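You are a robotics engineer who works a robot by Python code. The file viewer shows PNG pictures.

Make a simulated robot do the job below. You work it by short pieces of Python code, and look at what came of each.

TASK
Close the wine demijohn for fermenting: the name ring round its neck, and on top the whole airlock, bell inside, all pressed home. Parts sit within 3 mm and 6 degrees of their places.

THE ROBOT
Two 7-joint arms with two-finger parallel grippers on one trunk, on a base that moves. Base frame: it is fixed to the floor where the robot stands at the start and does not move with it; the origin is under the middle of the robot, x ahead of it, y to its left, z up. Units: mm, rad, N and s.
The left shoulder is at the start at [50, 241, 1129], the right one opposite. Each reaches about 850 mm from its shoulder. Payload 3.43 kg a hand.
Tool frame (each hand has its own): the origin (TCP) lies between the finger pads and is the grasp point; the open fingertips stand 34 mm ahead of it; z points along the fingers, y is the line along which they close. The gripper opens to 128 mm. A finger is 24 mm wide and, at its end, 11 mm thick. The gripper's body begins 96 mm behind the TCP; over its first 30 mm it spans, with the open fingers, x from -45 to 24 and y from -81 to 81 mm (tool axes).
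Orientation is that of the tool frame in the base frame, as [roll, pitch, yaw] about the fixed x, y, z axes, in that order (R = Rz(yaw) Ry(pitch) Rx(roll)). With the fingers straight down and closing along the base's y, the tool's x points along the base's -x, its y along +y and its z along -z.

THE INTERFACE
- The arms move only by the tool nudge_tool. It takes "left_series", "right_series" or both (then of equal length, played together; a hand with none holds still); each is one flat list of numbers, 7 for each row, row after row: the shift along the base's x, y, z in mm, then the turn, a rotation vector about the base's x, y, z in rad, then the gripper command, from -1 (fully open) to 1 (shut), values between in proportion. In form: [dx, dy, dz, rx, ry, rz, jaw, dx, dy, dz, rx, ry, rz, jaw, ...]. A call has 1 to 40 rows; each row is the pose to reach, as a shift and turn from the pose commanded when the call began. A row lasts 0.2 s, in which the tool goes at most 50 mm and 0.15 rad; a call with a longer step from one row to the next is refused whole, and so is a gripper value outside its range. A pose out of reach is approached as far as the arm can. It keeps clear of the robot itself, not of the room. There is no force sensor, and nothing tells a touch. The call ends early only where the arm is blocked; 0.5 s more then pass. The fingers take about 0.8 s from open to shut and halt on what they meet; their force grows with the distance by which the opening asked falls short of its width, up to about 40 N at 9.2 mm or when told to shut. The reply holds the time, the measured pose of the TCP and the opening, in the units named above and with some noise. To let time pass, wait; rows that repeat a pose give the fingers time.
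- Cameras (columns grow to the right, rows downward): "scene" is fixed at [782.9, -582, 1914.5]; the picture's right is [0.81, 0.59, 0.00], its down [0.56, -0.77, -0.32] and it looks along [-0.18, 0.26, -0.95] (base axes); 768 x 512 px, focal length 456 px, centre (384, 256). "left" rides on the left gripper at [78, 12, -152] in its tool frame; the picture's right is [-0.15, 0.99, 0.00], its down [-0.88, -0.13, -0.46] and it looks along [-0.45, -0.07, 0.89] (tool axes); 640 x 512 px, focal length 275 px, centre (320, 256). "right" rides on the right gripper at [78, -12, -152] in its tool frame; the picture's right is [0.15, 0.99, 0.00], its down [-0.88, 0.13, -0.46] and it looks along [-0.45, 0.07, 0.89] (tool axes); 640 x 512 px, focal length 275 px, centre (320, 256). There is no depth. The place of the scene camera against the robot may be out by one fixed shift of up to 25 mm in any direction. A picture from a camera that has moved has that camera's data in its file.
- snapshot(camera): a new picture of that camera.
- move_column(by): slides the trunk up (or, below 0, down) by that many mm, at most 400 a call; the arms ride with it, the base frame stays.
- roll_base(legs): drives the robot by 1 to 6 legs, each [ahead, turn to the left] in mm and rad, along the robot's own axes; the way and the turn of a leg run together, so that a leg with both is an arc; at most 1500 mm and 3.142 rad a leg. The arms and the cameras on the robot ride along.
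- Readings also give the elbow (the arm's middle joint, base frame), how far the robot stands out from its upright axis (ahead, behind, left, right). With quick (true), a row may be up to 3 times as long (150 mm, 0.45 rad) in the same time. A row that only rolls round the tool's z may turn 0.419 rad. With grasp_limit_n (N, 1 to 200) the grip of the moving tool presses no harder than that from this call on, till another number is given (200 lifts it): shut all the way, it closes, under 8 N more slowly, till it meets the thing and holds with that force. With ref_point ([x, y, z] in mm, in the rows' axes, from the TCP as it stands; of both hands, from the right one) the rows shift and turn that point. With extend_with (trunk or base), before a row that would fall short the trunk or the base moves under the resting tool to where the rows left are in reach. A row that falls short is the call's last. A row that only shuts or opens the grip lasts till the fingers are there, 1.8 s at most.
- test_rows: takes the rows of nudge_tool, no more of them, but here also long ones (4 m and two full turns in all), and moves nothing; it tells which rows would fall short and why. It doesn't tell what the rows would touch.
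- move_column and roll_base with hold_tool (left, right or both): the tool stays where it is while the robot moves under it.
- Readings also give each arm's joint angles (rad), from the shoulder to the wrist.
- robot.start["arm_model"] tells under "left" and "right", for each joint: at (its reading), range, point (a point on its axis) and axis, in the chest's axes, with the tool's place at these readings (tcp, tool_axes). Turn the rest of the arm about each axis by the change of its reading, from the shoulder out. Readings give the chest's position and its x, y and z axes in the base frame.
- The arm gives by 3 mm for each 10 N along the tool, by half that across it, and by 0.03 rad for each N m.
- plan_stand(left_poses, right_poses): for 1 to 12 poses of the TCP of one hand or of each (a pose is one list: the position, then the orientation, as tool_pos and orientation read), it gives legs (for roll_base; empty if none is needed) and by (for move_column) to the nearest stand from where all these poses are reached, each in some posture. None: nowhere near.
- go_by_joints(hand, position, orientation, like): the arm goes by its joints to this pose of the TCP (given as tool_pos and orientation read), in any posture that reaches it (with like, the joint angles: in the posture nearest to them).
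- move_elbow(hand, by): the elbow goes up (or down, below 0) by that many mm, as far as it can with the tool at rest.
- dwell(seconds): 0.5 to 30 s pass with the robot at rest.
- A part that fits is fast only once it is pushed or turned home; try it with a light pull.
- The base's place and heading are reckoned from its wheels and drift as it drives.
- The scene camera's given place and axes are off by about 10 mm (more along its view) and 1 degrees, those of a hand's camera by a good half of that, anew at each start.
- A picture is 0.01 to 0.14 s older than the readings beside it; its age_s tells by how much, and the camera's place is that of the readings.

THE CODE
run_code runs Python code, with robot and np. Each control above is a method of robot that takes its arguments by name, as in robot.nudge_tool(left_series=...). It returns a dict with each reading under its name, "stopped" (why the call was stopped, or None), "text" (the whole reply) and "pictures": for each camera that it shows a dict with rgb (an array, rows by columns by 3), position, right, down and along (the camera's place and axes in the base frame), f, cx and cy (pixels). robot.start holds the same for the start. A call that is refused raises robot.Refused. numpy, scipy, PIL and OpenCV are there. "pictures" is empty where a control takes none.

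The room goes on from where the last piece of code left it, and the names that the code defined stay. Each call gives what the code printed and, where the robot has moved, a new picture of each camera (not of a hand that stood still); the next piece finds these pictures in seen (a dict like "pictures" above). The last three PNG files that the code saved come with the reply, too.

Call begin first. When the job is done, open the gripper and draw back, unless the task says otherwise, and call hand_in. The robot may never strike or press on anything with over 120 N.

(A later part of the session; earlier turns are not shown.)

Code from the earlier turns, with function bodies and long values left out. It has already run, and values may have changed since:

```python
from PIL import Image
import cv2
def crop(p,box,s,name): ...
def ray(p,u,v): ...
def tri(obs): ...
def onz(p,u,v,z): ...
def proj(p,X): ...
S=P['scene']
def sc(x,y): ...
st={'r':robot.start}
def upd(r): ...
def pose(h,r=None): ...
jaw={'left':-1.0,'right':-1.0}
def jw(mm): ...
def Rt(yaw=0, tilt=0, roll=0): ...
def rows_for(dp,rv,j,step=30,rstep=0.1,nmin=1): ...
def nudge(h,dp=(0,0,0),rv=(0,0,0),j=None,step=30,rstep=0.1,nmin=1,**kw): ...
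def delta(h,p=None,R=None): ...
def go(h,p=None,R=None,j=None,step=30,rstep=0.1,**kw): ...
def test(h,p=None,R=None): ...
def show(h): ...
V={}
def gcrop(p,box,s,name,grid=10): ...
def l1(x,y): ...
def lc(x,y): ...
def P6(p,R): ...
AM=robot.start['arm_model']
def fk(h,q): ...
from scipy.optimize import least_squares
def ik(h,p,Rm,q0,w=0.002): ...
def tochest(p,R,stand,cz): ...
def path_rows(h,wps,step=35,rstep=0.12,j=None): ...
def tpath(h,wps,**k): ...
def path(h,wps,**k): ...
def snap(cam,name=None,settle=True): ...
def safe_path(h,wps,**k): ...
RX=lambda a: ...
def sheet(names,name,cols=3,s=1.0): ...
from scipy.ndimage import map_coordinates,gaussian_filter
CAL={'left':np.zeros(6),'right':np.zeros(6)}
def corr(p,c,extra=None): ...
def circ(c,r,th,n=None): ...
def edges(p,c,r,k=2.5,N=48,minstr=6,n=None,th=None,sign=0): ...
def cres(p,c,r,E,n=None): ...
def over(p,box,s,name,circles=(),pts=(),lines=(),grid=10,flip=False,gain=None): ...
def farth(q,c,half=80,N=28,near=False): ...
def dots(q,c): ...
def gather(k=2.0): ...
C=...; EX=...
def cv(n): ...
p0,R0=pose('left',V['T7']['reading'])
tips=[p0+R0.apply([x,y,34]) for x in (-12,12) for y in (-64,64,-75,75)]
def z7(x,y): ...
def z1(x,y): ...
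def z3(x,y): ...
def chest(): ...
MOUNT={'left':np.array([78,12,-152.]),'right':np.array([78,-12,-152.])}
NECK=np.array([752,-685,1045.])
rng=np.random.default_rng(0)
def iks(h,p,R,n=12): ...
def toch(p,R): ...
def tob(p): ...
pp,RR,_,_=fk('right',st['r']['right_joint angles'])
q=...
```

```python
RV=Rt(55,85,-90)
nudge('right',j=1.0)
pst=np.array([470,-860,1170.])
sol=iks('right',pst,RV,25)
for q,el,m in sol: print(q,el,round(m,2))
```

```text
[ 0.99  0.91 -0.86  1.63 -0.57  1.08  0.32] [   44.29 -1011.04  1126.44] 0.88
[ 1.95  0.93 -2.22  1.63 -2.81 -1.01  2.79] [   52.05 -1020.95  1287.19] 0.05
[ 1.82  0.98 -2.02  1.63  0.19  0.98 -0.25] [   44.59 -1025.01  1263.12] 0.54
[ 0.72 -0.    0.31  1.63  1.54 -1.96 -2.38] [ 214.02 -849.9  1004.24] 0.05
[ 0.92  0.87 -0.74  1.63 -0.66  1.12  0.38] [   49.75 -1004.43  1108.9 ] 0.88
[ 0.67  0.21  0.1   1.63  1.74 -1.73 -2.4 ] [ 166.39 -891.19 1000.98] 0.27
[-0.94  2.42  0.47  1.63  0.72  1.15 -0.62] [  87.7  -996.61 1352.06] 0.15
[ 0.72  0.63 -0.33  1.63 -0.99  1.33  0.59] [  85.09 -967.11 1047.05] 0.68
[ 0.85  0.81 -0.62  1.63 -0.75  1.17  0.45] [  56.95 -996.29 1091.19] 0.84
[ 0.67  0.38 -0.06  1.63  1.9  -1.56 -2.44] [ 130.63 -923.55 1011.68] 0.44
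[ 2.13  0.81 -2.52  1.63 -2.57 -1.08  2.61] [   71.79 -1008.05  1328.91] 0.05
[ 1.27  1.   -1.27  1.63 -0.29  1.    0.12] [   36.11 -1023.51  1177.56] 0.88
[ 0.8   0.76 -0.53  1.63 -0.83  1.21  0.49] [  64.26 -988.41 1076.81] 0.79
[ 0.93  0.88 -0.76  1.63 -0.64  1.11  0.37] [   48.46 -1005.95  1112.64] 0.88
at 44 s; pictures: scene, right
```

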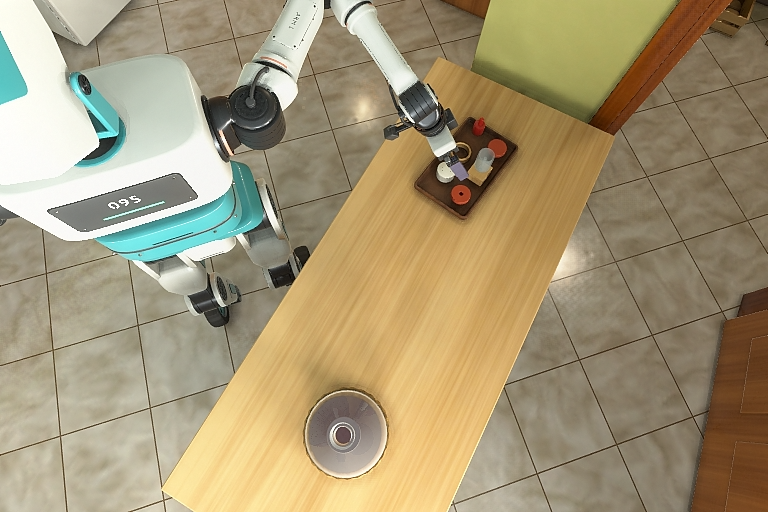

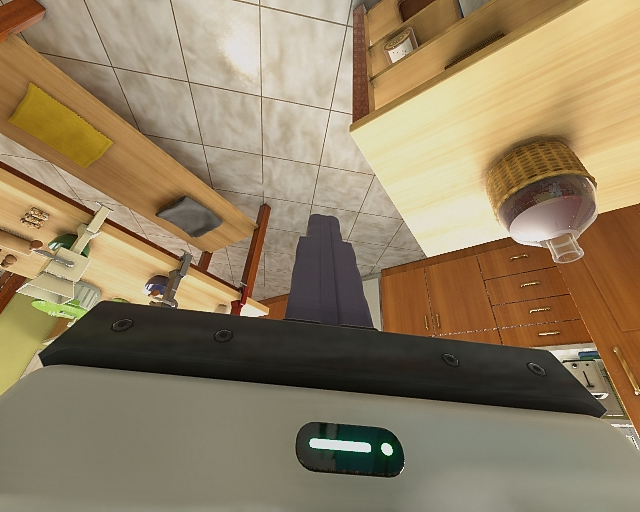

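```python
pst=np.array([420,-880,1210.])
r=upd(robot.go_by_joints(hand='right',position=[float(x) for x in pst],orientation=[float(x) for x in RV.as_euler('xyz')],like=[1.27,1.0,-1.27,1.63,-0.29,1.0,0.12]))
show('right');show('left')
PV=np.array([610,-683,1050.])
print(tpath('right',[(PV,RV)]))
```

```text
right [419.8, -880.8, 1209.7] [-1.655, 0.004, -0.61] open 0.0 q [1.632, 1.173, -1.658, 1.705, -0.058, 1.061, 0.012] elb [-8.5, -1022.1, 1238.5] t 48.7
left [590.5, -29.3, 980.9] [-3.14, 0.442, -2.182] open 127.9 q [1.438, 2.512, -1.698, 2.246, -2.065, 1.258, -1.696] elb [253.4, -29.6, 1259.4] t 48.7
(10, 'every row is in reach')
at 49 s; pictures: scene, right
```

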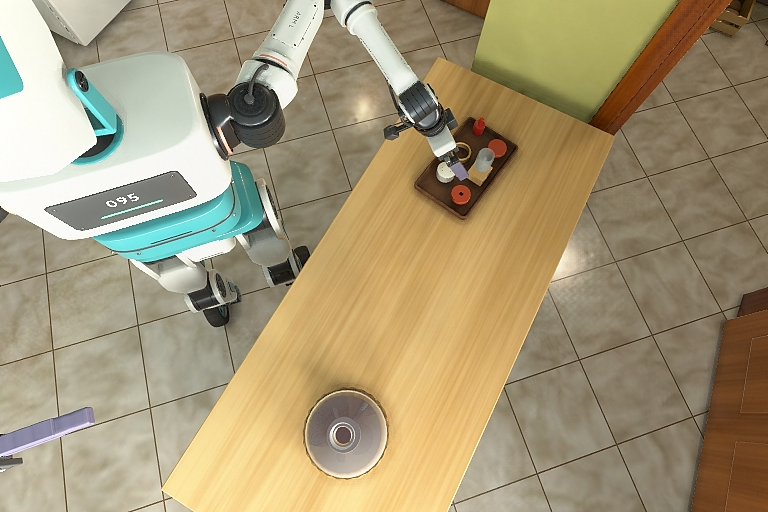

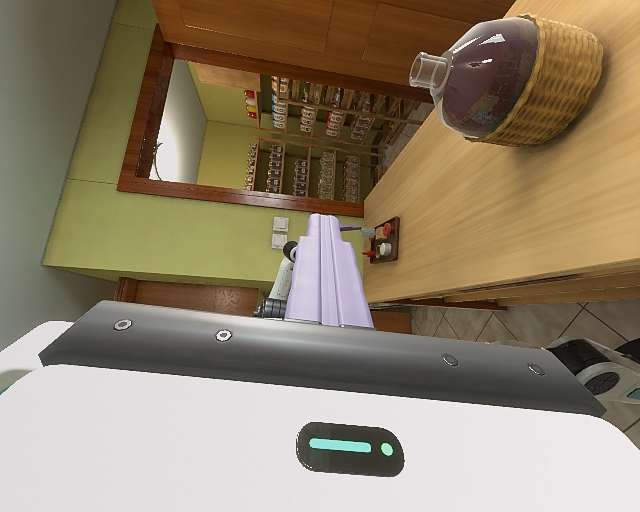

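```python
snap('right','R3')
path('right',[(PV,RV)])
snap('right','R4')
W2=[([640,-40,1050],Rt(40,0)),([740,-120,1060],Rt(25,0)),([800,-330,1120],Rt(0,0)),([760,-560,1170],Rt(-25,0)),([735,-670,1150],Rt(-35,0))]
safe_path('left',W2)
snap('left','N0')
over(cv('R4'),(240,20,420,160),6,'a.png',flip=-90)
```

```text
right [609.7, -681.9, 1051.0] [-1.656, 0.002, -0.611] open 0.0 q [1.292, 0.431, -1.665, 1.424, -0.002, 0.572, -0.316] elb [201.0, -967.7, 1143.7] t 51.8
left [735.3, -669.7, 1149.0] [3.139, -0.002, 2.526] open 127.9 q [1.847, 0.414, -1.559, 0.979, -1.428, 1.817, -2.543] elb [615.7, -406.1, 1310.6] t 58.2
at 59 s; pictures: scene, right, left, a.png
```

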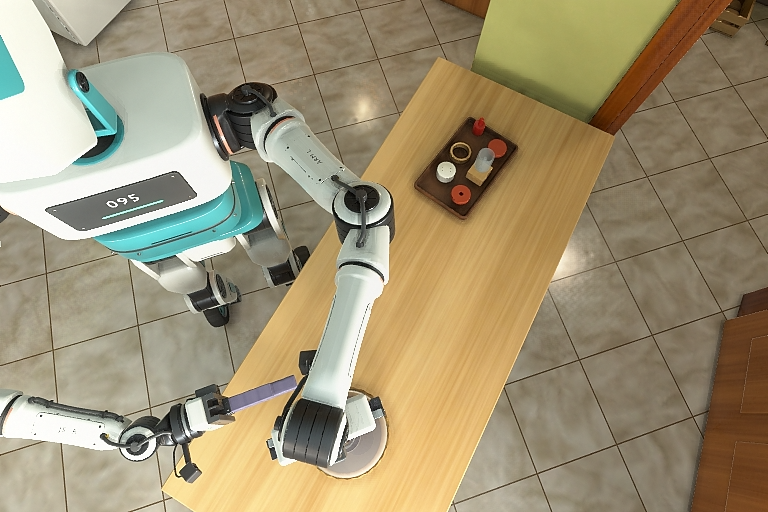

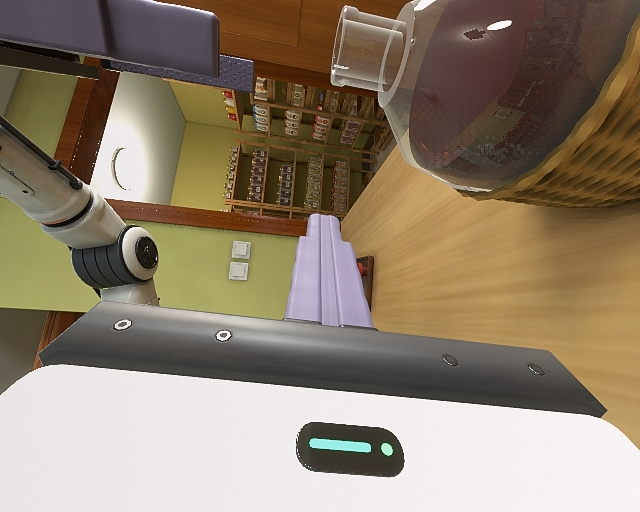

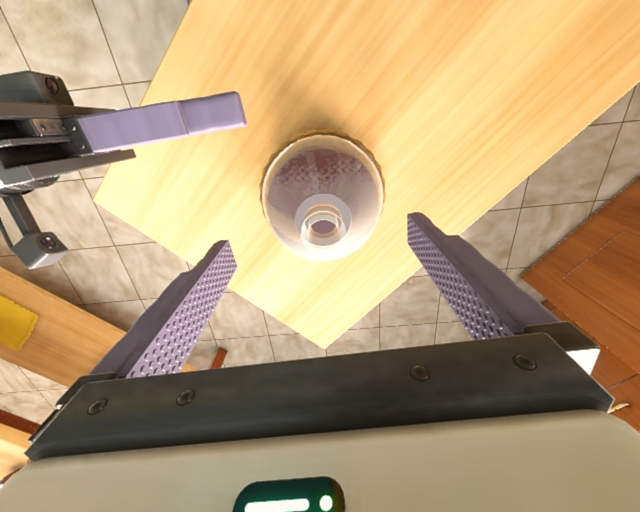

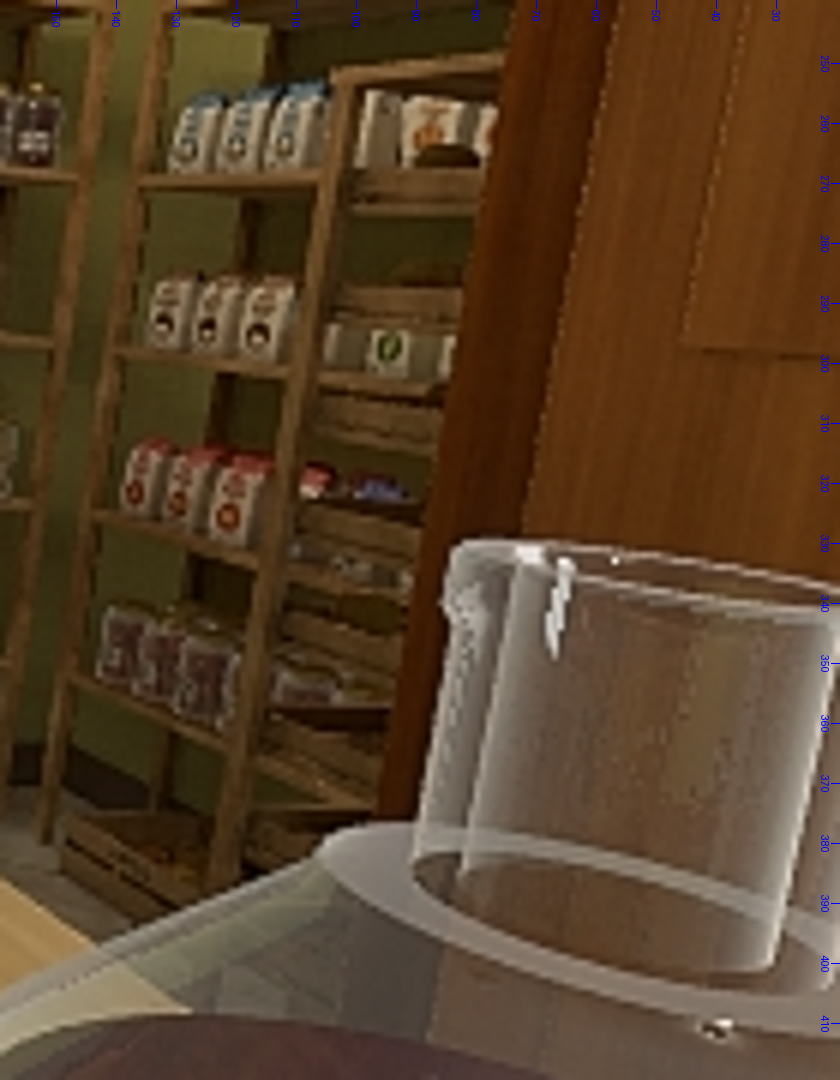

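```python
p0,R0=pose('right');cam=p0+R0.apply(MOUNT['right'])
RV=Rt(49,85,-90);cam=np.array([585,-852,1078.]);PV=cam-RV.apply(MOUNT['right']);print(PV)
safe_path('right',[(PV,RV)])
snap('right','R5')
from PIL import ImageDraw
def rect(q,c,w=50,z0=None,z1=None,s=8,name='a.png',marks=(),circles=(),gain=False):
    # resample picture on the vertical plane through c that faces the camera
    c=np.array(c,float);d=c[:2]-q['position'][:2];d/=np.linalg.norm(d);e=np.array([d[1],-d[0],0]);dd=np.r_[d,0]
    z0=c[2]-50 if z0 is None else z0;z1=c[2]+50 if z1 is None else z1
    a=np.arange(-w,w,1/s);z=np.arange(z1,z0,-1/s)
    X=np.r_[c[:2],0]+a[None,:,None]*e+z[:,None,None]*np.array([0,0,1.])
    uv=proj(q,X).astype(np.float32)
    im=cv2.remap(q['rgb'],uv[...,0],uv[...,1],cv2.INTER_CUBIC)
    if gain:
        A=im.astype(float);lo,hi=np.percentile(A,[1,99.5]);im=np.clip((A-lo)/(hi-lo)*255,0,255).astype(np.uint8)
    im=Image.fromarray(im);D=ImageDraw.Draw(im)
    for x in range(-int(w)//5*5+5,int(w),5):
        X_=(x+w)*s;D.line([(X_,0),(X_,10)],fill=(0,255,255));D.line([(X_,im.height-10),(X_,im.height)],fill=(0,255,255))
        if x%10==0:D.text((X_-6,11),str(x),fill=(0,255,255))
    for zz in range(int(z0)//5*5+5,int(z1),5):
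        Y=(z1-zz)*s;D.line([(0,Y),(10,Y)],fill=(0,255,255))
        if zz%10==0:D.text((12,Y-5),str(zz),fill=(0,255,255))
    def T(P):
        P=np.atleast_2d(P);r_=P-q['position'];t=((c-q['position'])@dd)/(r_@dd);Q=q['position']+r_*t[:,None]
        return np.c_[((Q-c)@e+w)*s,(z1-Q[:,2])*s]
    for m in marks:
        x,y=T(m)[0];D.line([x-5,y,x+5,y],fill=(0,255,0));D.line([x,y-5,x,y+5],fill=(0,255,0))
    for cd in circles:
        for x,y in T(circ(cd[0],cd[1],np.linspace(0,2*np.pi,60),cd[2] if len(cd)>2 else None)): D.ellipse([x-1,y-1,x+1,y+1],fill=(0,255,0))
    if name: im.save(name)
    st['e']=e
    return im
rect(cv('R5'),NECK,50,990,1090,10);print(st['e'])
over(cv('N0'),(280,175,370,265),10,'b.png',gain=1)
```

```text
[ 624.79 -687.34 1052.8 ]
right [625.5, -689.2, 1050.4] [-1.659, 0.0, -0.717] open 0.0 q [1.262, 0.436, -1.632, 1.463, 0.005, 0.436, -0.333] elb [197.6, -968.5, 1142.1] t 59.2
[ 0.7  -0.71  0.  ]
at 60 s; pictures: scene, right, a.png, b.png
```

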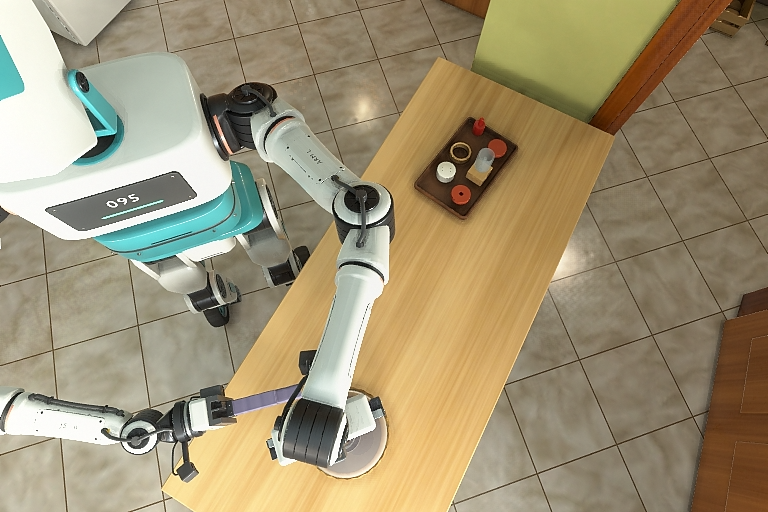

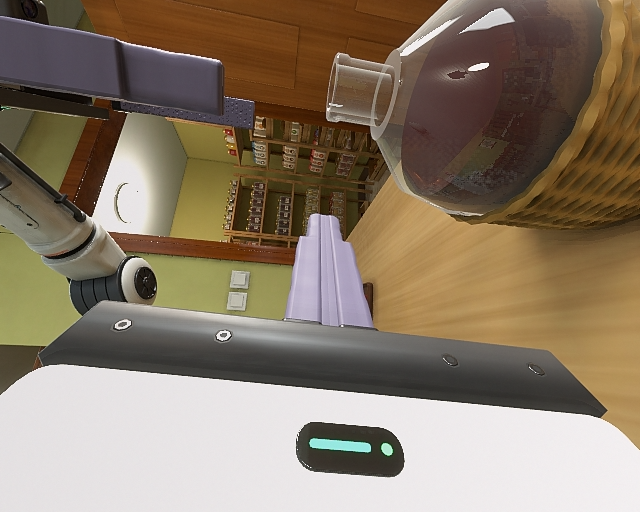

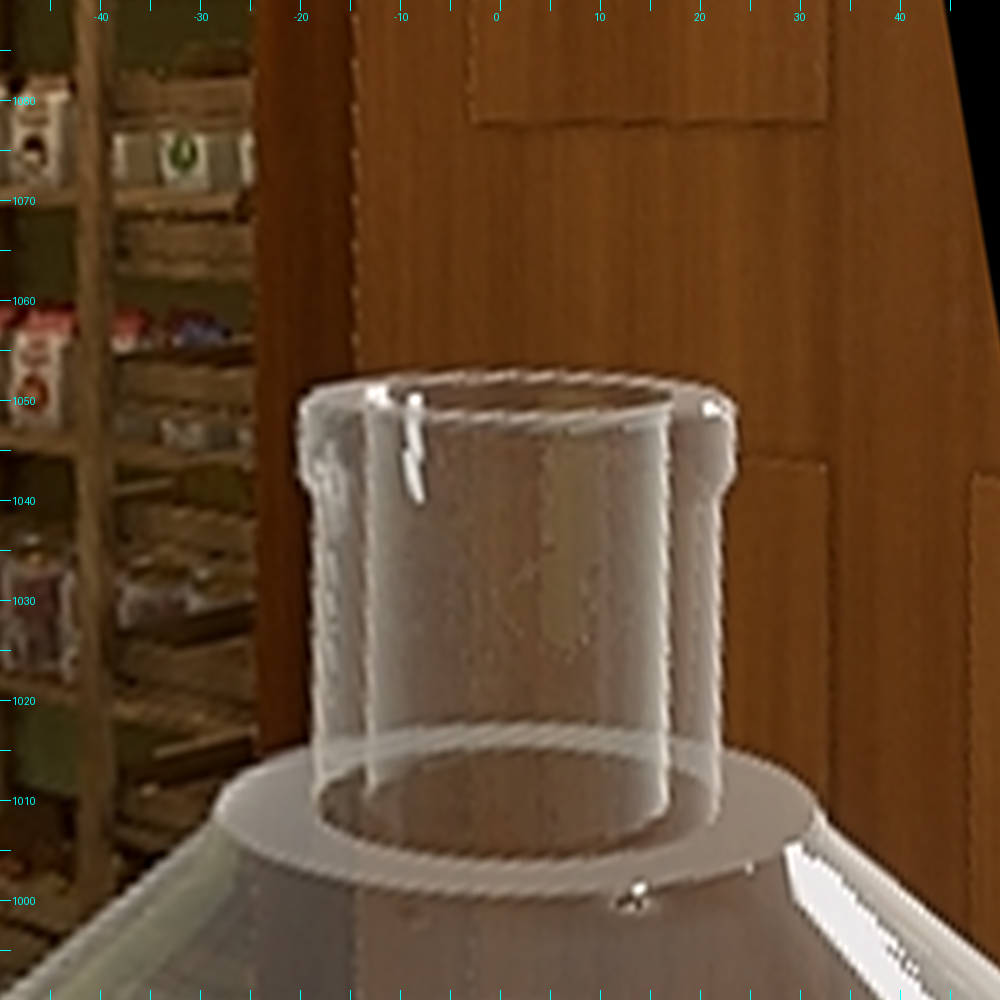

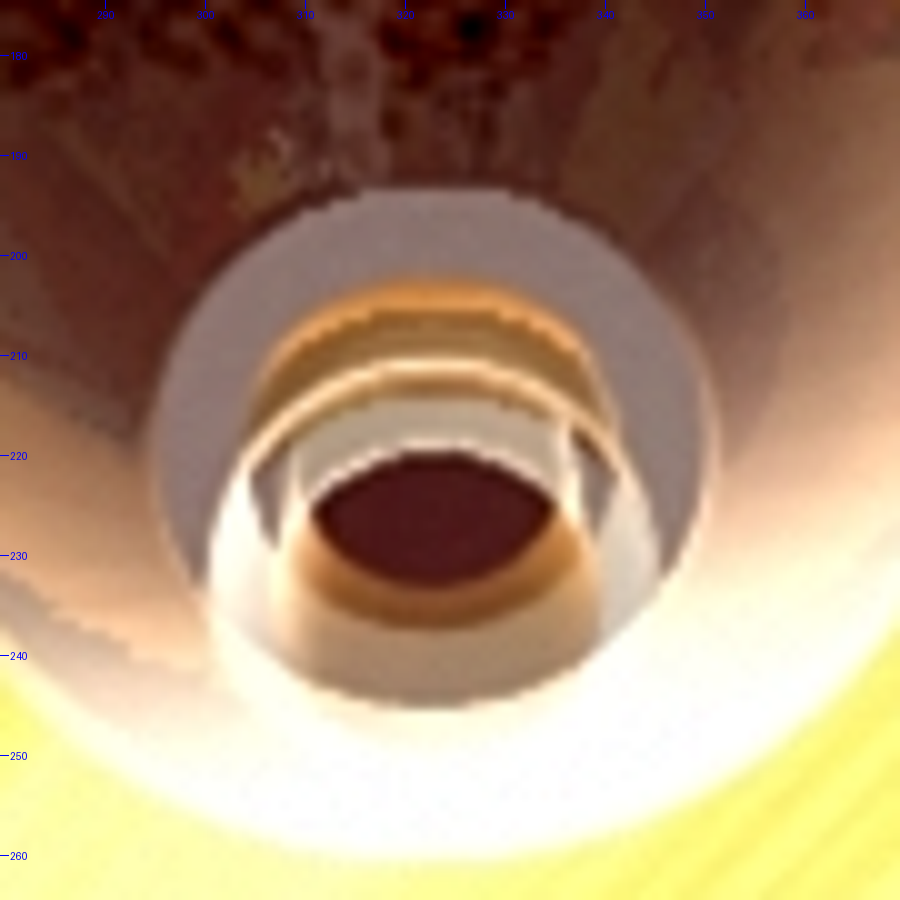

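```python
views=[('N1',[752,-685,1125],Rt(-40,0)),('N2',[750,-680,1135],Rt(20,0)),('N3',[752,-680,1135],Rt(80,0)),('N4',[752,-685,1135],Rt(140,0))]
for nm,p,R in views:
    if safe_path('left',[(p,R)]) is not None: snap('left',nm);snap('right','R'+nm,False)
ims=[]
for n in ['N1','N2','N3','N4']:
    q=cv(n);u,v=proj(q,NECK-[0,0,20]);ims.append(np.array(over(q,(int(u)-45,int(v)-45,int(u)+45,int(v)+45),6,None,[([752,-686,1009],30),([752,-686,1050],15)],gain=1)))
Image.fromarray(np.vstack([np.hstack(ims[:2]),np.hstack(ims[2:])])).save('a.png')
```

```text
left [752.7, -685.6, 1125.6] [-3.142, -0.002, 2.44] open 127.9 q [1.803, 0.349, -1.571, 0.848, -1.457, 1.775, -2.702] elb [614.6, -430.1, 1301.5] t 60.4
left [748.7, -680.0, 1133.9] [-3.136, -0.005, -2.787] open 127.9 q [1.822, 0.379, -1.578, 0.894, -1.435, 1.778, -1.628] elb [611.4, -420.0, 1305.1] t 63.1
left [752.0, -678.9, 1134.9] [3.136, 0.003, -1.741] open 127.9 q [1.861, 0.354, -1.66, 0.845, -1.372, 1.766, -0.614] elb [610.2, -424.6, 1311.2] t 65.7
left [753.3, -685.9, 1134.1] [-3.141, -0.001, -0.692] open 127.9 q [1.871, 0.33, -1.689, 0.817, -1.351, 1.751, 0.426] elb [608.5, -433.0, 1312.1] t 68.4
at 69 s; pictures: scene, left, a.png
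```

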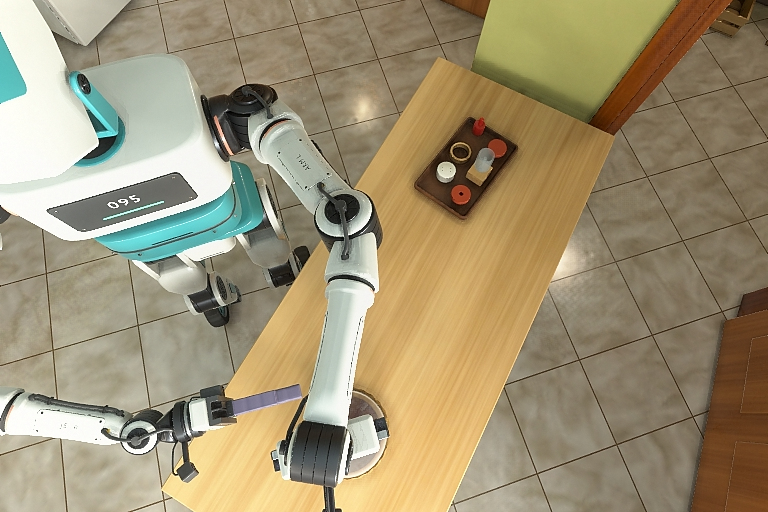

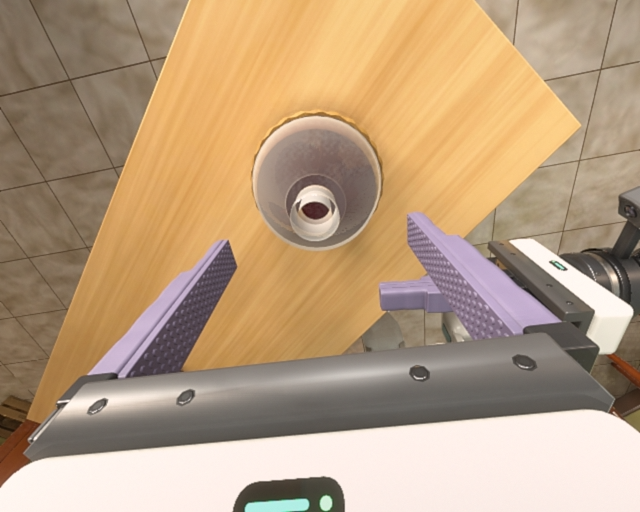

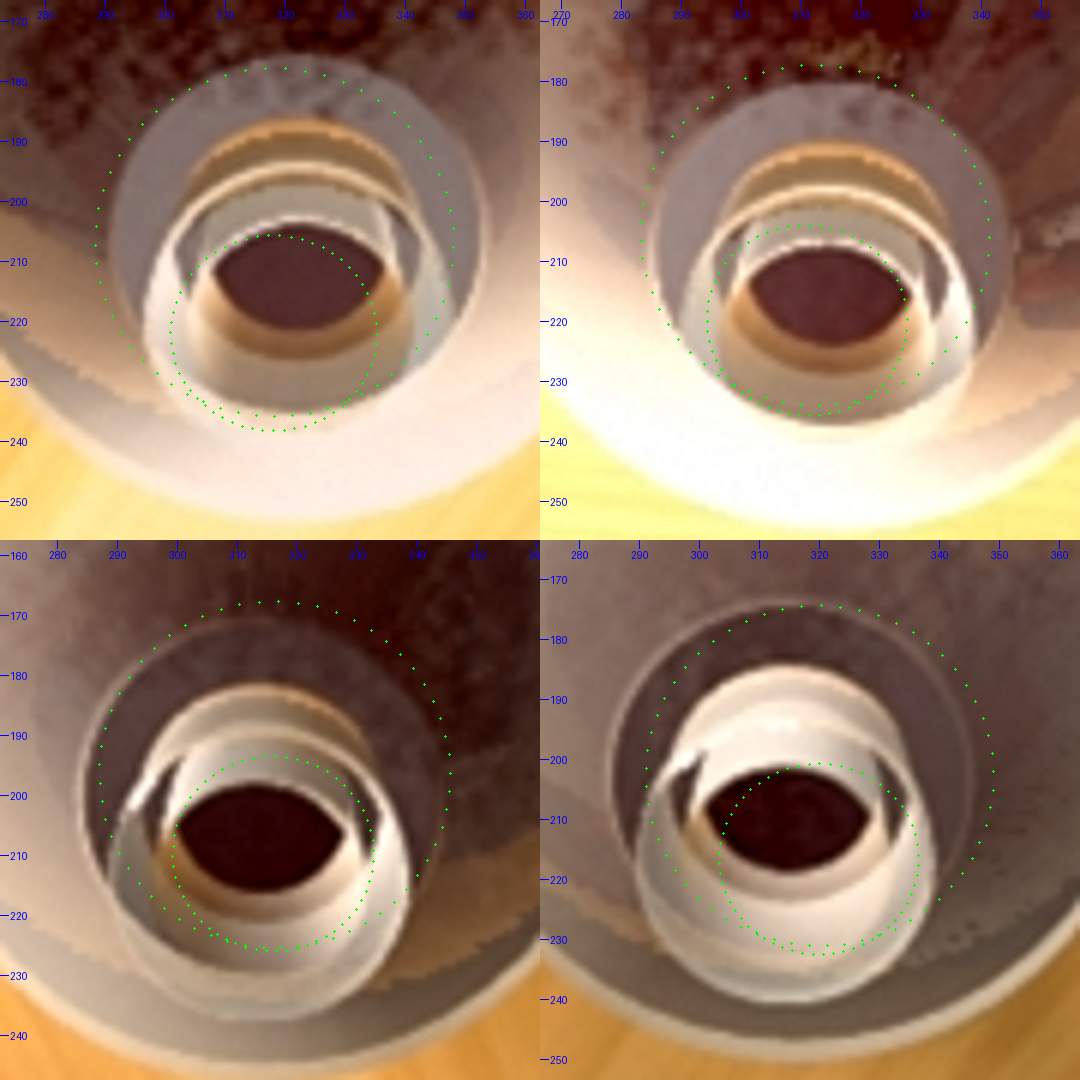

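```python
NN=['N0','N1','N2','N3','N4']
x=np.array([753.5,-682,1049,1009,15.0,31.0])
for it in range(4):
    G={}
    for n in NN:
        q=cv(n);k=2.5 if it<2 else 1.5
        G[n,0]=edges(q,[x[0],x[1],x[2]],x[4],k,th=farth(q,x[:2],45,14,near=True),sign=1)
        G[n,1]=edges(q,[x[0],x[1],x[3]],x[4],k,th=farth(q,x[:2],45,14),sign=1)
        G[n,2]=edges(q,[x[0],x[1],x[3]],x[5],k,N=48,minstr=4)
    def f(x):
        out=[]
        for n in NN:
            q=cv(n)
            out+=[cres(q,[x[0],x[1],x[2]],x[4],G[n,0]),cres(q,[x[0],x[1],x[3]],x[4],G[n,1]),cres(q,[x[0],x[1],x[3]],x[5],G[n,2])]
        return np.concatenate(out)
    s=least_squares(f,x,loss='soft_l1',f_scale=.4);x=s.x;print(x,s.fun.std())
NK=x.copy()
for n in NN:
    q=cv(n)
    s=least_squares(lambda y:np.r_[cres(q,[y[0],y[1],x[2]],x[4],G[n,0]),cres(q,[y[0],y[1],x[3]],x[4],G[n,1]),cres(q,[y[0],y[1],x[3]],x[5],G[n,2])],x[:2],loss='soft_l1',f_scale=.4);print(n,s.x)
ims=[]
for n in ['N1','N2','N3','N4']:
    q=cv(n);u,v=proj(q,NECK-[0,0,20]);ims.append(np.array(over(q,(int(u)-45,int(v)-45,int(u)+45,int(v)+45),6,None,[([x[0],x[1],x[3]],x[5]),([x[0],x[1],x[2]],x[4]),([x[0],x[1],x[3]],x[4])],gain=1)))
Image.fromarray(np.vstack([np.hstack(ims[:2]),np.hstack(ims[2:])])).save('a.png')
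p0,R0=pose('left',V['RN1']['reading'])
tips=[p0+R0.apply([x_,y,34]) for x_ in (-12,12) for y in (-64,64,-75,75)]
rect(cv('RN1'),NK[:3],50,995,1125,8,'b.png',marks=tips,circles=[([x[0],x[1],x[3]],x[5]),([x[0],x[1],x[2]],x[4])])
```

```text
[ 754.71 -682.23 1049.96 1008.34   15.37   30.94] 0.6779028534950562
[ 754.75 -682.23 1050.05 1008.12   15.46   30.94] 0.5834588965125171
[ 754.79 -682.22 1050.18 1007.98   15.49   30.91] 0.4978303785778295
[ 754.78 -682.21 1050.12 1008.01   15.48   30.9 ] 0.47765218787231895
N0 [ 754.82 -682.12]
N1 [ 754.1  -682.66]
N2 [ 754.83 -682.34]
N3 [ 755.39 -682.35]
N4 [ 754.86 -682.01]
at 69 s; pictures: a.png, b.png
```

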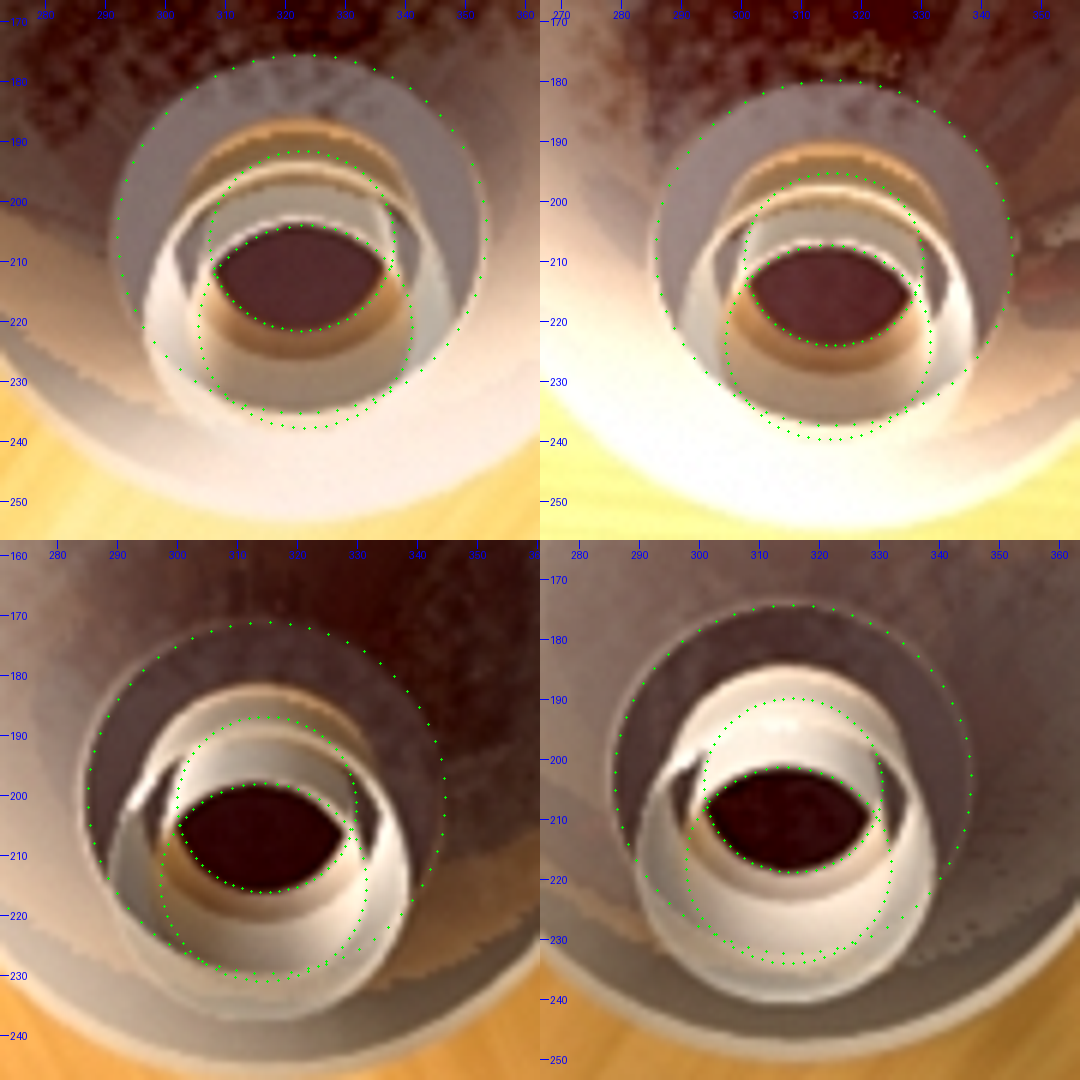

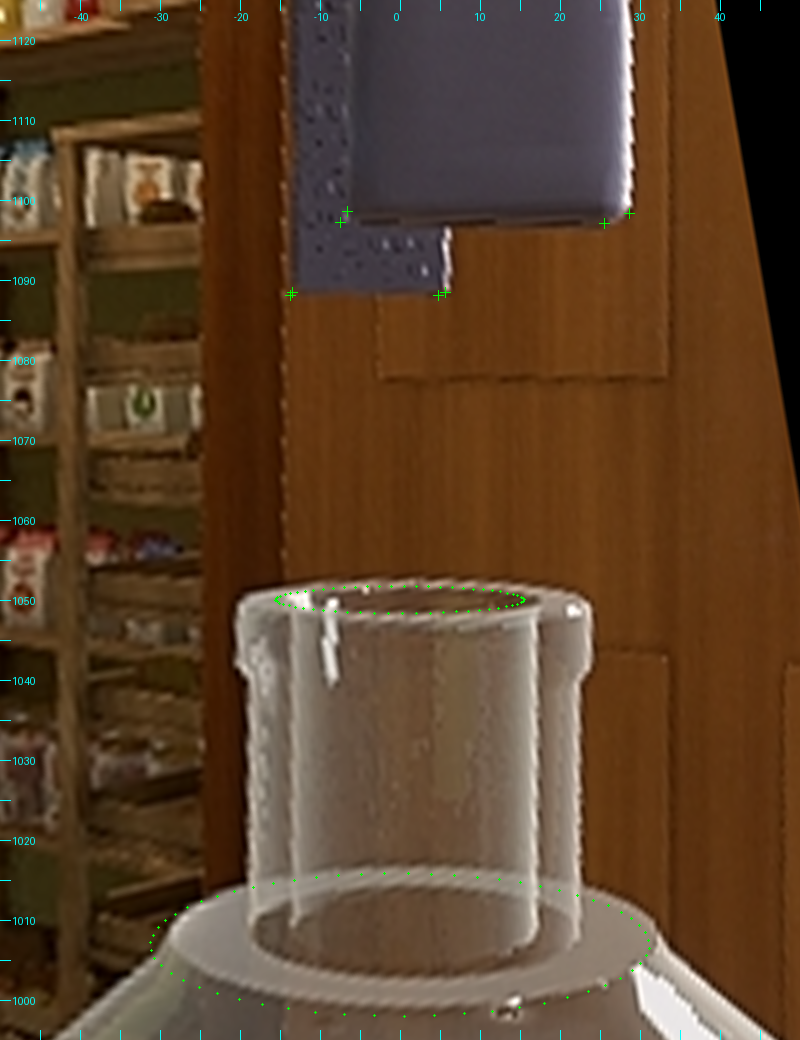

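```python
AX=NK[:2].copy()
def A(z): return np.r_[AX,z]
RN=['R3','R4','R5','RN1','RN2','RN3','RN4']
def siledges(q,c,r,zs,k=3,sign=0,minstr=5):
    # silhouette edges of an upright cylinder
    d=np.array(c[:2])-q['position'][:2];D=np.linalg.norm(d);a=np.arctan2(d[1],d[0]);b=np.arccos(-r/D)
    out=[];im=q['rgb'].astype(float);s=np.arange(-k-1,k+1.01,.125)
    for sg in (1,-1):
        for z in zs:
            P0=np.r_[c[0]+r*np.cos(a+sg*b),c[1]+r*np.sin(a+sg*b),z];uv=proj(q,P0);t=proj(q,P0+[0,0,1])-uv;t/=np.linalg.norm(t)
            nn=np.array([t[1],-t[0]]);nn*=np.sign(nn@(uv-proj(q,np.r_[c[:2],z])))
            pr=0
            for o in (-1,0,1):
                w=uv+o*t+s[:,None]*nn;pr=pr+np.stack([map_coordinates(im[...,ch],[w[:,1],w[:,0]],order=1,mode='nearest') for ch in range(3)],1)/3
            g=gaussian_filter(pr,(4,0),order=(1,0),mode='nearest')*8;m=np.linalg.norm(g,axis=1)
            if sign: m=m*(np.sign(g.sum(1))==sign)
            m2=m[8:-8];i=np.argmax(m2)
            if 0<i<len(m2)-1 and m2[i]>minstr: out.append((sg,z,*(uv+s[8+i]*nn),*nn))
    return np.array(out).reshape(-1,6)
def sres(q,c,r,E):
    d=np.array(c[:2])-q['position'][:2];D=np.linalg.norm(d);a=np.arctan2(d[1],d[0]);b=np.arccos(-r/D)
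    P0=np.c_[c[0]+r*np.cos(a+E[:,0]*b),c[1]+r*np.sin(a+E[:,0]*b),E[:,1]]
    return ((proj(q,P0)-E[:,2:4])*E[:,4:6]).sum(1)
y=np.r_[np.zeros(6),20.6,30.6,1008.5]
for it in range(4):
    CAL['right']=y[:6];G={}
    for n in RN:
        q=cv(n);k=4 if it==0 else 2
        G[n,0]=siledges(q,AX,y[6],np.arange(1018,1038,2.),k,sign=-1)
        G[n,1]=edges(q,A(y[8]),y[7],k if it else 2.5,th=farth(q,AX,80,24),sign=-1)
        G[n,2]=edges(q,A(y[8]),y[7],k if it else 2.5,th=farth(q,AX,60,20,near=True),sign=-1)
    def f(y):
        out=[]
        for n in RN:
            q=corr(V[n],y[:6]);out+=[sres(q,AX,y[6],G[n,0]),cres(q,A(y[8]),y[7],G[n,1]),cres(q,A(y[8]),y[7],G[n,2])]
        return np.concatenate([o/.6 for o in out]+[y[:3]/1.5,y[3:6]/3,[(y[8]-1008.3)/.1]])
    s=least_squares(f,y,loss='soft_l1');y=s.x;print(y,s.fun.std())
CAL['right']=y[:6]
rect(cv('RN1'),A(1050),50,995,1125,8,'b.png',marks=tips,circles=[(A(y[8]),y[7]),(A(1050.1),15.4),(A(1050.1),20.5)])
```

```text
[  -2.1     4.79   -4.9    -0.84    5.47   -0.03   21.22   31.18 1008.3 ] 0.467601645772552
[  -2.11    4.75   -4.95   -1.08    5.8    -0.39   21.23   31.22 1008.29] 0.46731940565717955
[  -2.07    4.69   -4.89   -1.13    5.77   -0.45   21.22   31.22 1008.29] 0.46341408172107107
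[  -2.08    4.69   -4.88   -1.12    5.77   -0.42   21.22   31.22 1008.29] 0.46495718907207895
at 69 s; pictures: b.png
```

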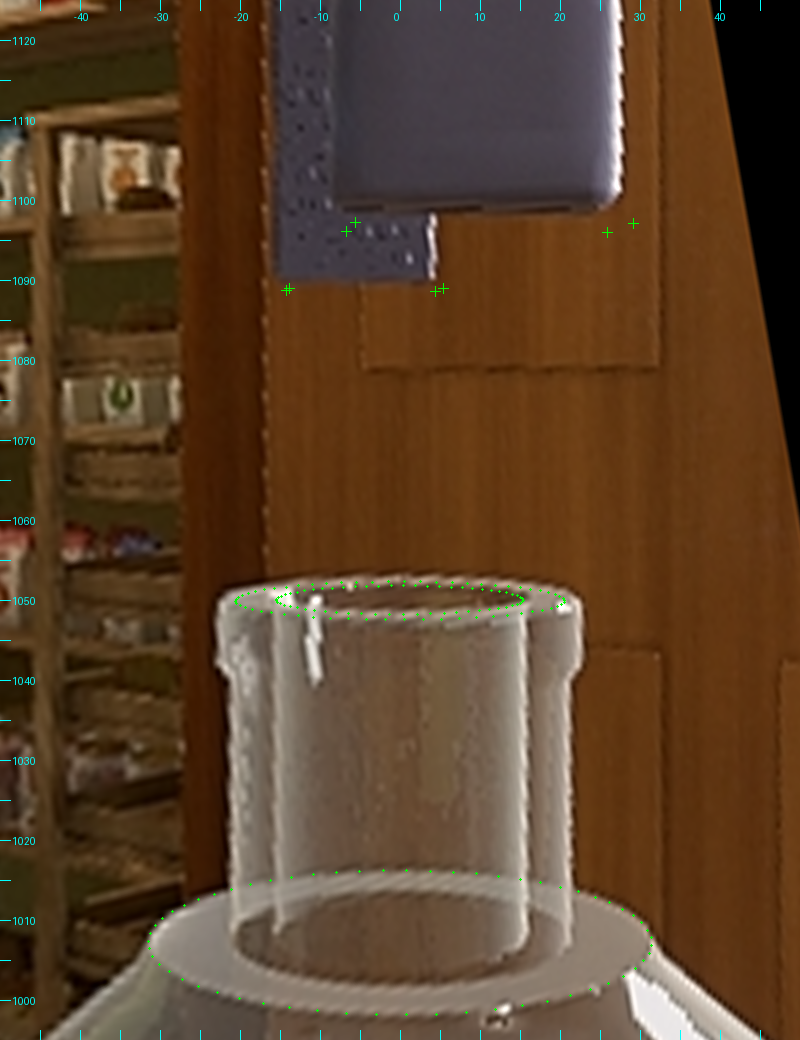

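```python
rs=[upd(robot.dwell(seconds=0.5)) for i in range(6)]
print(np.array([r['left_tool_pos']+[1000*a for a in r['left_orientation']]+r['right_tool_pos'] for r in rs]))
W3=[([745,-640,1160],Rt(30,0)),([760,-560,1165],Rt(10,0))]
safe_path('left',W3)
W4=[([800,-330,1120],Rt(20,0)),([740,-120,1060],Rt(40,0)),([591,78.4,1000],Rt(55,0))]
safe_path('left',W4)
```

```text
[[  753.3  -685.8  1134.2 -3140.     -2.   -698.    625.4  -689.3  1050. ]
 [  753.3  -685.8  1134.2 -3140.     -2.   -698.    625.4  -689.3  1050. ]
 [  753.3  -685.8  1134.2 -3140.     -2.   -698.    625.4  -689.3  1050. ]
 [  753.3  -685.9  1134.2 -3140.     -2.   -698.    625.4  -689.3  1050. ]
 [  753.3  -685.9  1134.2 -3140.     -2.   -698.    625.4  -689.3  1050. ]
 [  753.3  -685.8  1134.2 -3140.     -2.   -698.    625.4  -689.3  1050. ]]
left [758.6, -560.5, 1167.1] [-3.136, 0.0, -2.97] open 127.9 q [1.901, 0.738, -1.552, 1.239, -1.412, 1.871, -1.81] elb [626.4, -303.7, 1309.0] t 76.2
left [590.4, 77.7, 998.8] [3.138, -0.002, -2.183] open 127.9 q [1.656, 2.332, -1.557, 1.449, -1.641, 1.642, -2.436] elb [308.4, -17.9, 1215.1] t 81.6
at 82 s; pictures: scene, left
```

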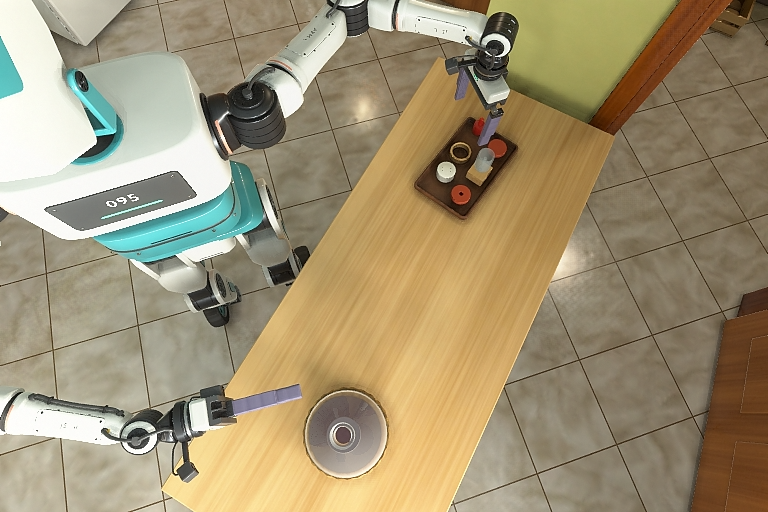

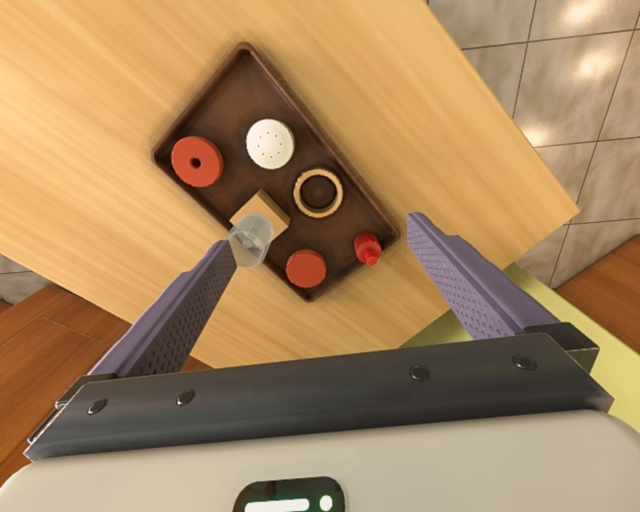

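```python
def fine(h,p,R,tol=0.4,rtol=0.003,n=4,quiet=False):
    for i in range(n):
        dp,rv=delta(h,p,R)
        if np.linalg.norm(dp)<tol and np.linalg.norm(rv)<rtol: break
        nudge(h,dp,rv,nmin=2);upd(robot.dwell(seconds=0.5))
    dp,rv=delta(h,p,R)
    if not quiet: print('err',dp,rv*1000,'iters',i)
RING=np.array([591.05,78.4])
RG=Rt(180,0)
jaw['left']=jw(67)
safe_path('left',[([591,78.4,1000],Rt(120,0)),([591,78.4,990],RG)])
fine('left',[*RING,990],RG)
safe_path('left',[([*RING,885],RG)],step=15)
fine('left',[*RING,885],RG);show('left')
snap('left','G0');q=cv('G0')
over(q,(220,130,420,320),5,'a.png',[(c[:3],c[3]) for c in C.values()])
```

```text
left [592.5, 78.9, 990.4] [3.137, 0.004, 0.002] open 67.0 q [1.702, 2.325, -1.567, 1.435, -1.672, 1.662, -0.262] elb [311.5, -17.4, 1201.5] t 85.8
err [ 0.65 -2.4   0.2 ] [ 3.59 -3.   -0.01] iters 3
left [589.9, 78.3, 883.0] [-3.134, 0.003, 0.0] open 67.0 q [1.857, 2.34, -1.883, 1.393, -1.758, 1.435, -0.272] elb [309.0, -22.7, 1163.5] t 92.1
err [0.05 1.1  0.1 ] [ 6.59 -1.   -1.  ] iters 3
left [591.0, 77.3, 884.9] [3.135, 0.001, 0.001] open 67.0 q [1.857, 2.335, -1.878, 1.379, -1.74, 1.44, -0.284] elb [310.5, -22.2, 1166.1] t 97.0
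at 98 s; pictures: scene, left, a.png
```

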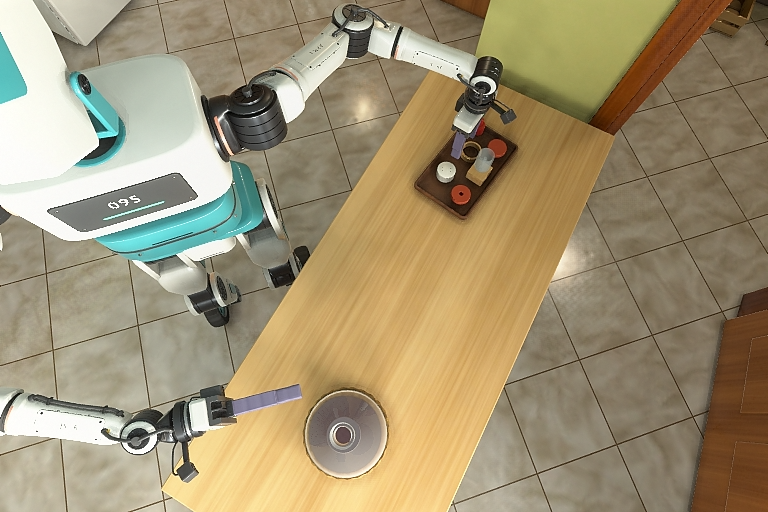

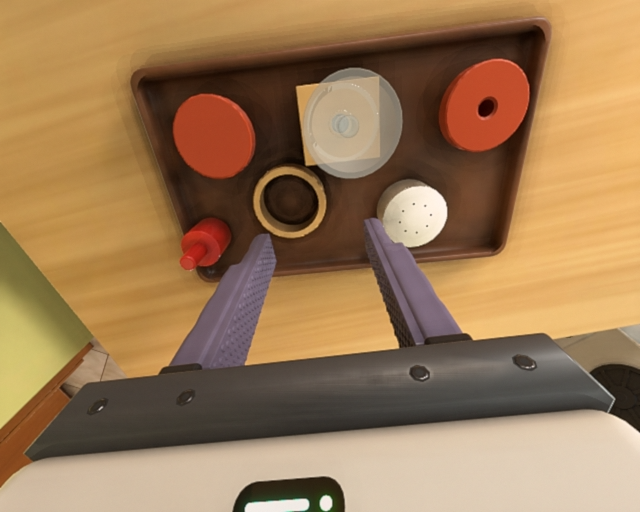

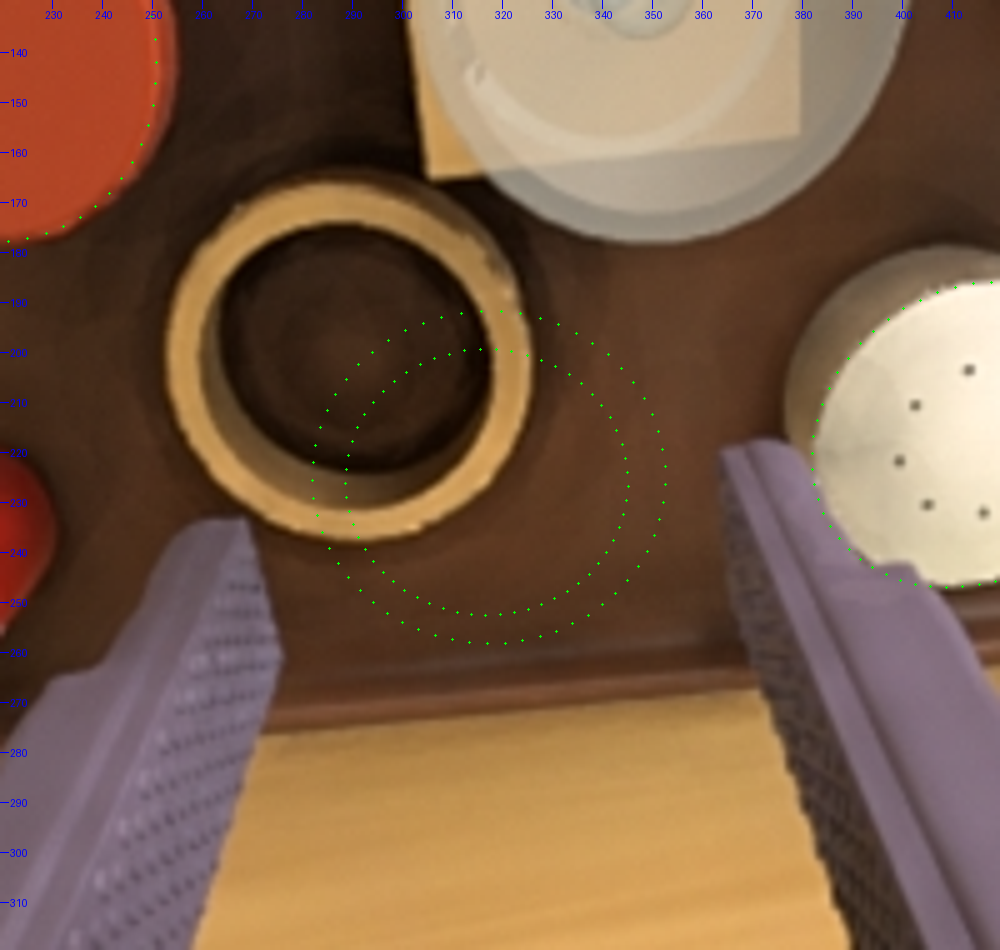

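```python
def fitring(q,c0,zfix=823.5):
    c=np.array(c0[:2],float)
    for k in (4,2,1.5):
        Eo=edges(q,[*c,zfix],29.05,k,sign=-1);Ei=edges(q,[*c,zfix],23.2,k,sign=1)
        s=least_squares(lambda y:np.r_[cres(q,[*y[:2],zfix],y[2],Eo),cres(q,[*y[:2],zfix],y[3],Ei)],np.r_[c,29.05,23.2],loss='soft_l1',f_scale=.4);c=s.x[:2]
    return s.x,s.fun.std()
c0=onz(q,289,201,823.5);print(c0)
print(fitring(q,c0))
upd(robot.dwell(seconds=2));snap('left','G1');print(fitring(cv('G1'),c0))
sN=snap('scene',None,False)
im=np.hstack([S['rgb'][100:230,400:540],sN['rgb'][100:230,400:540]]);im2=np.hstack([S['rgb'][370:500,280:420],sN['rgb'][370:500,280:420]])
Image.fromarray(cv2.resize(np.vstack([im,im2]),None,fx=4,fy=4,interpolation=cv2.INTER_CUBIC)).save('a.png')
snap('right','RG',False)
rect(cv('RG'),A(1050),50,995,1075,8,'b.png',circles=[(A(1008.3),31.2),(A(1050.1),15.4),(A(1050.1),20.5)])
```

```text
[615.85  97.07 823.5 ]
(array([613.38,  97.53,  28.72,  23.28]), np.float64(0.333135689266124))
(array([613.38,  97.52,  28.7 ,  23.28]), np.float64(0.32783825712645076))
at 100 s; pictures: scene, a.png, b.png
```

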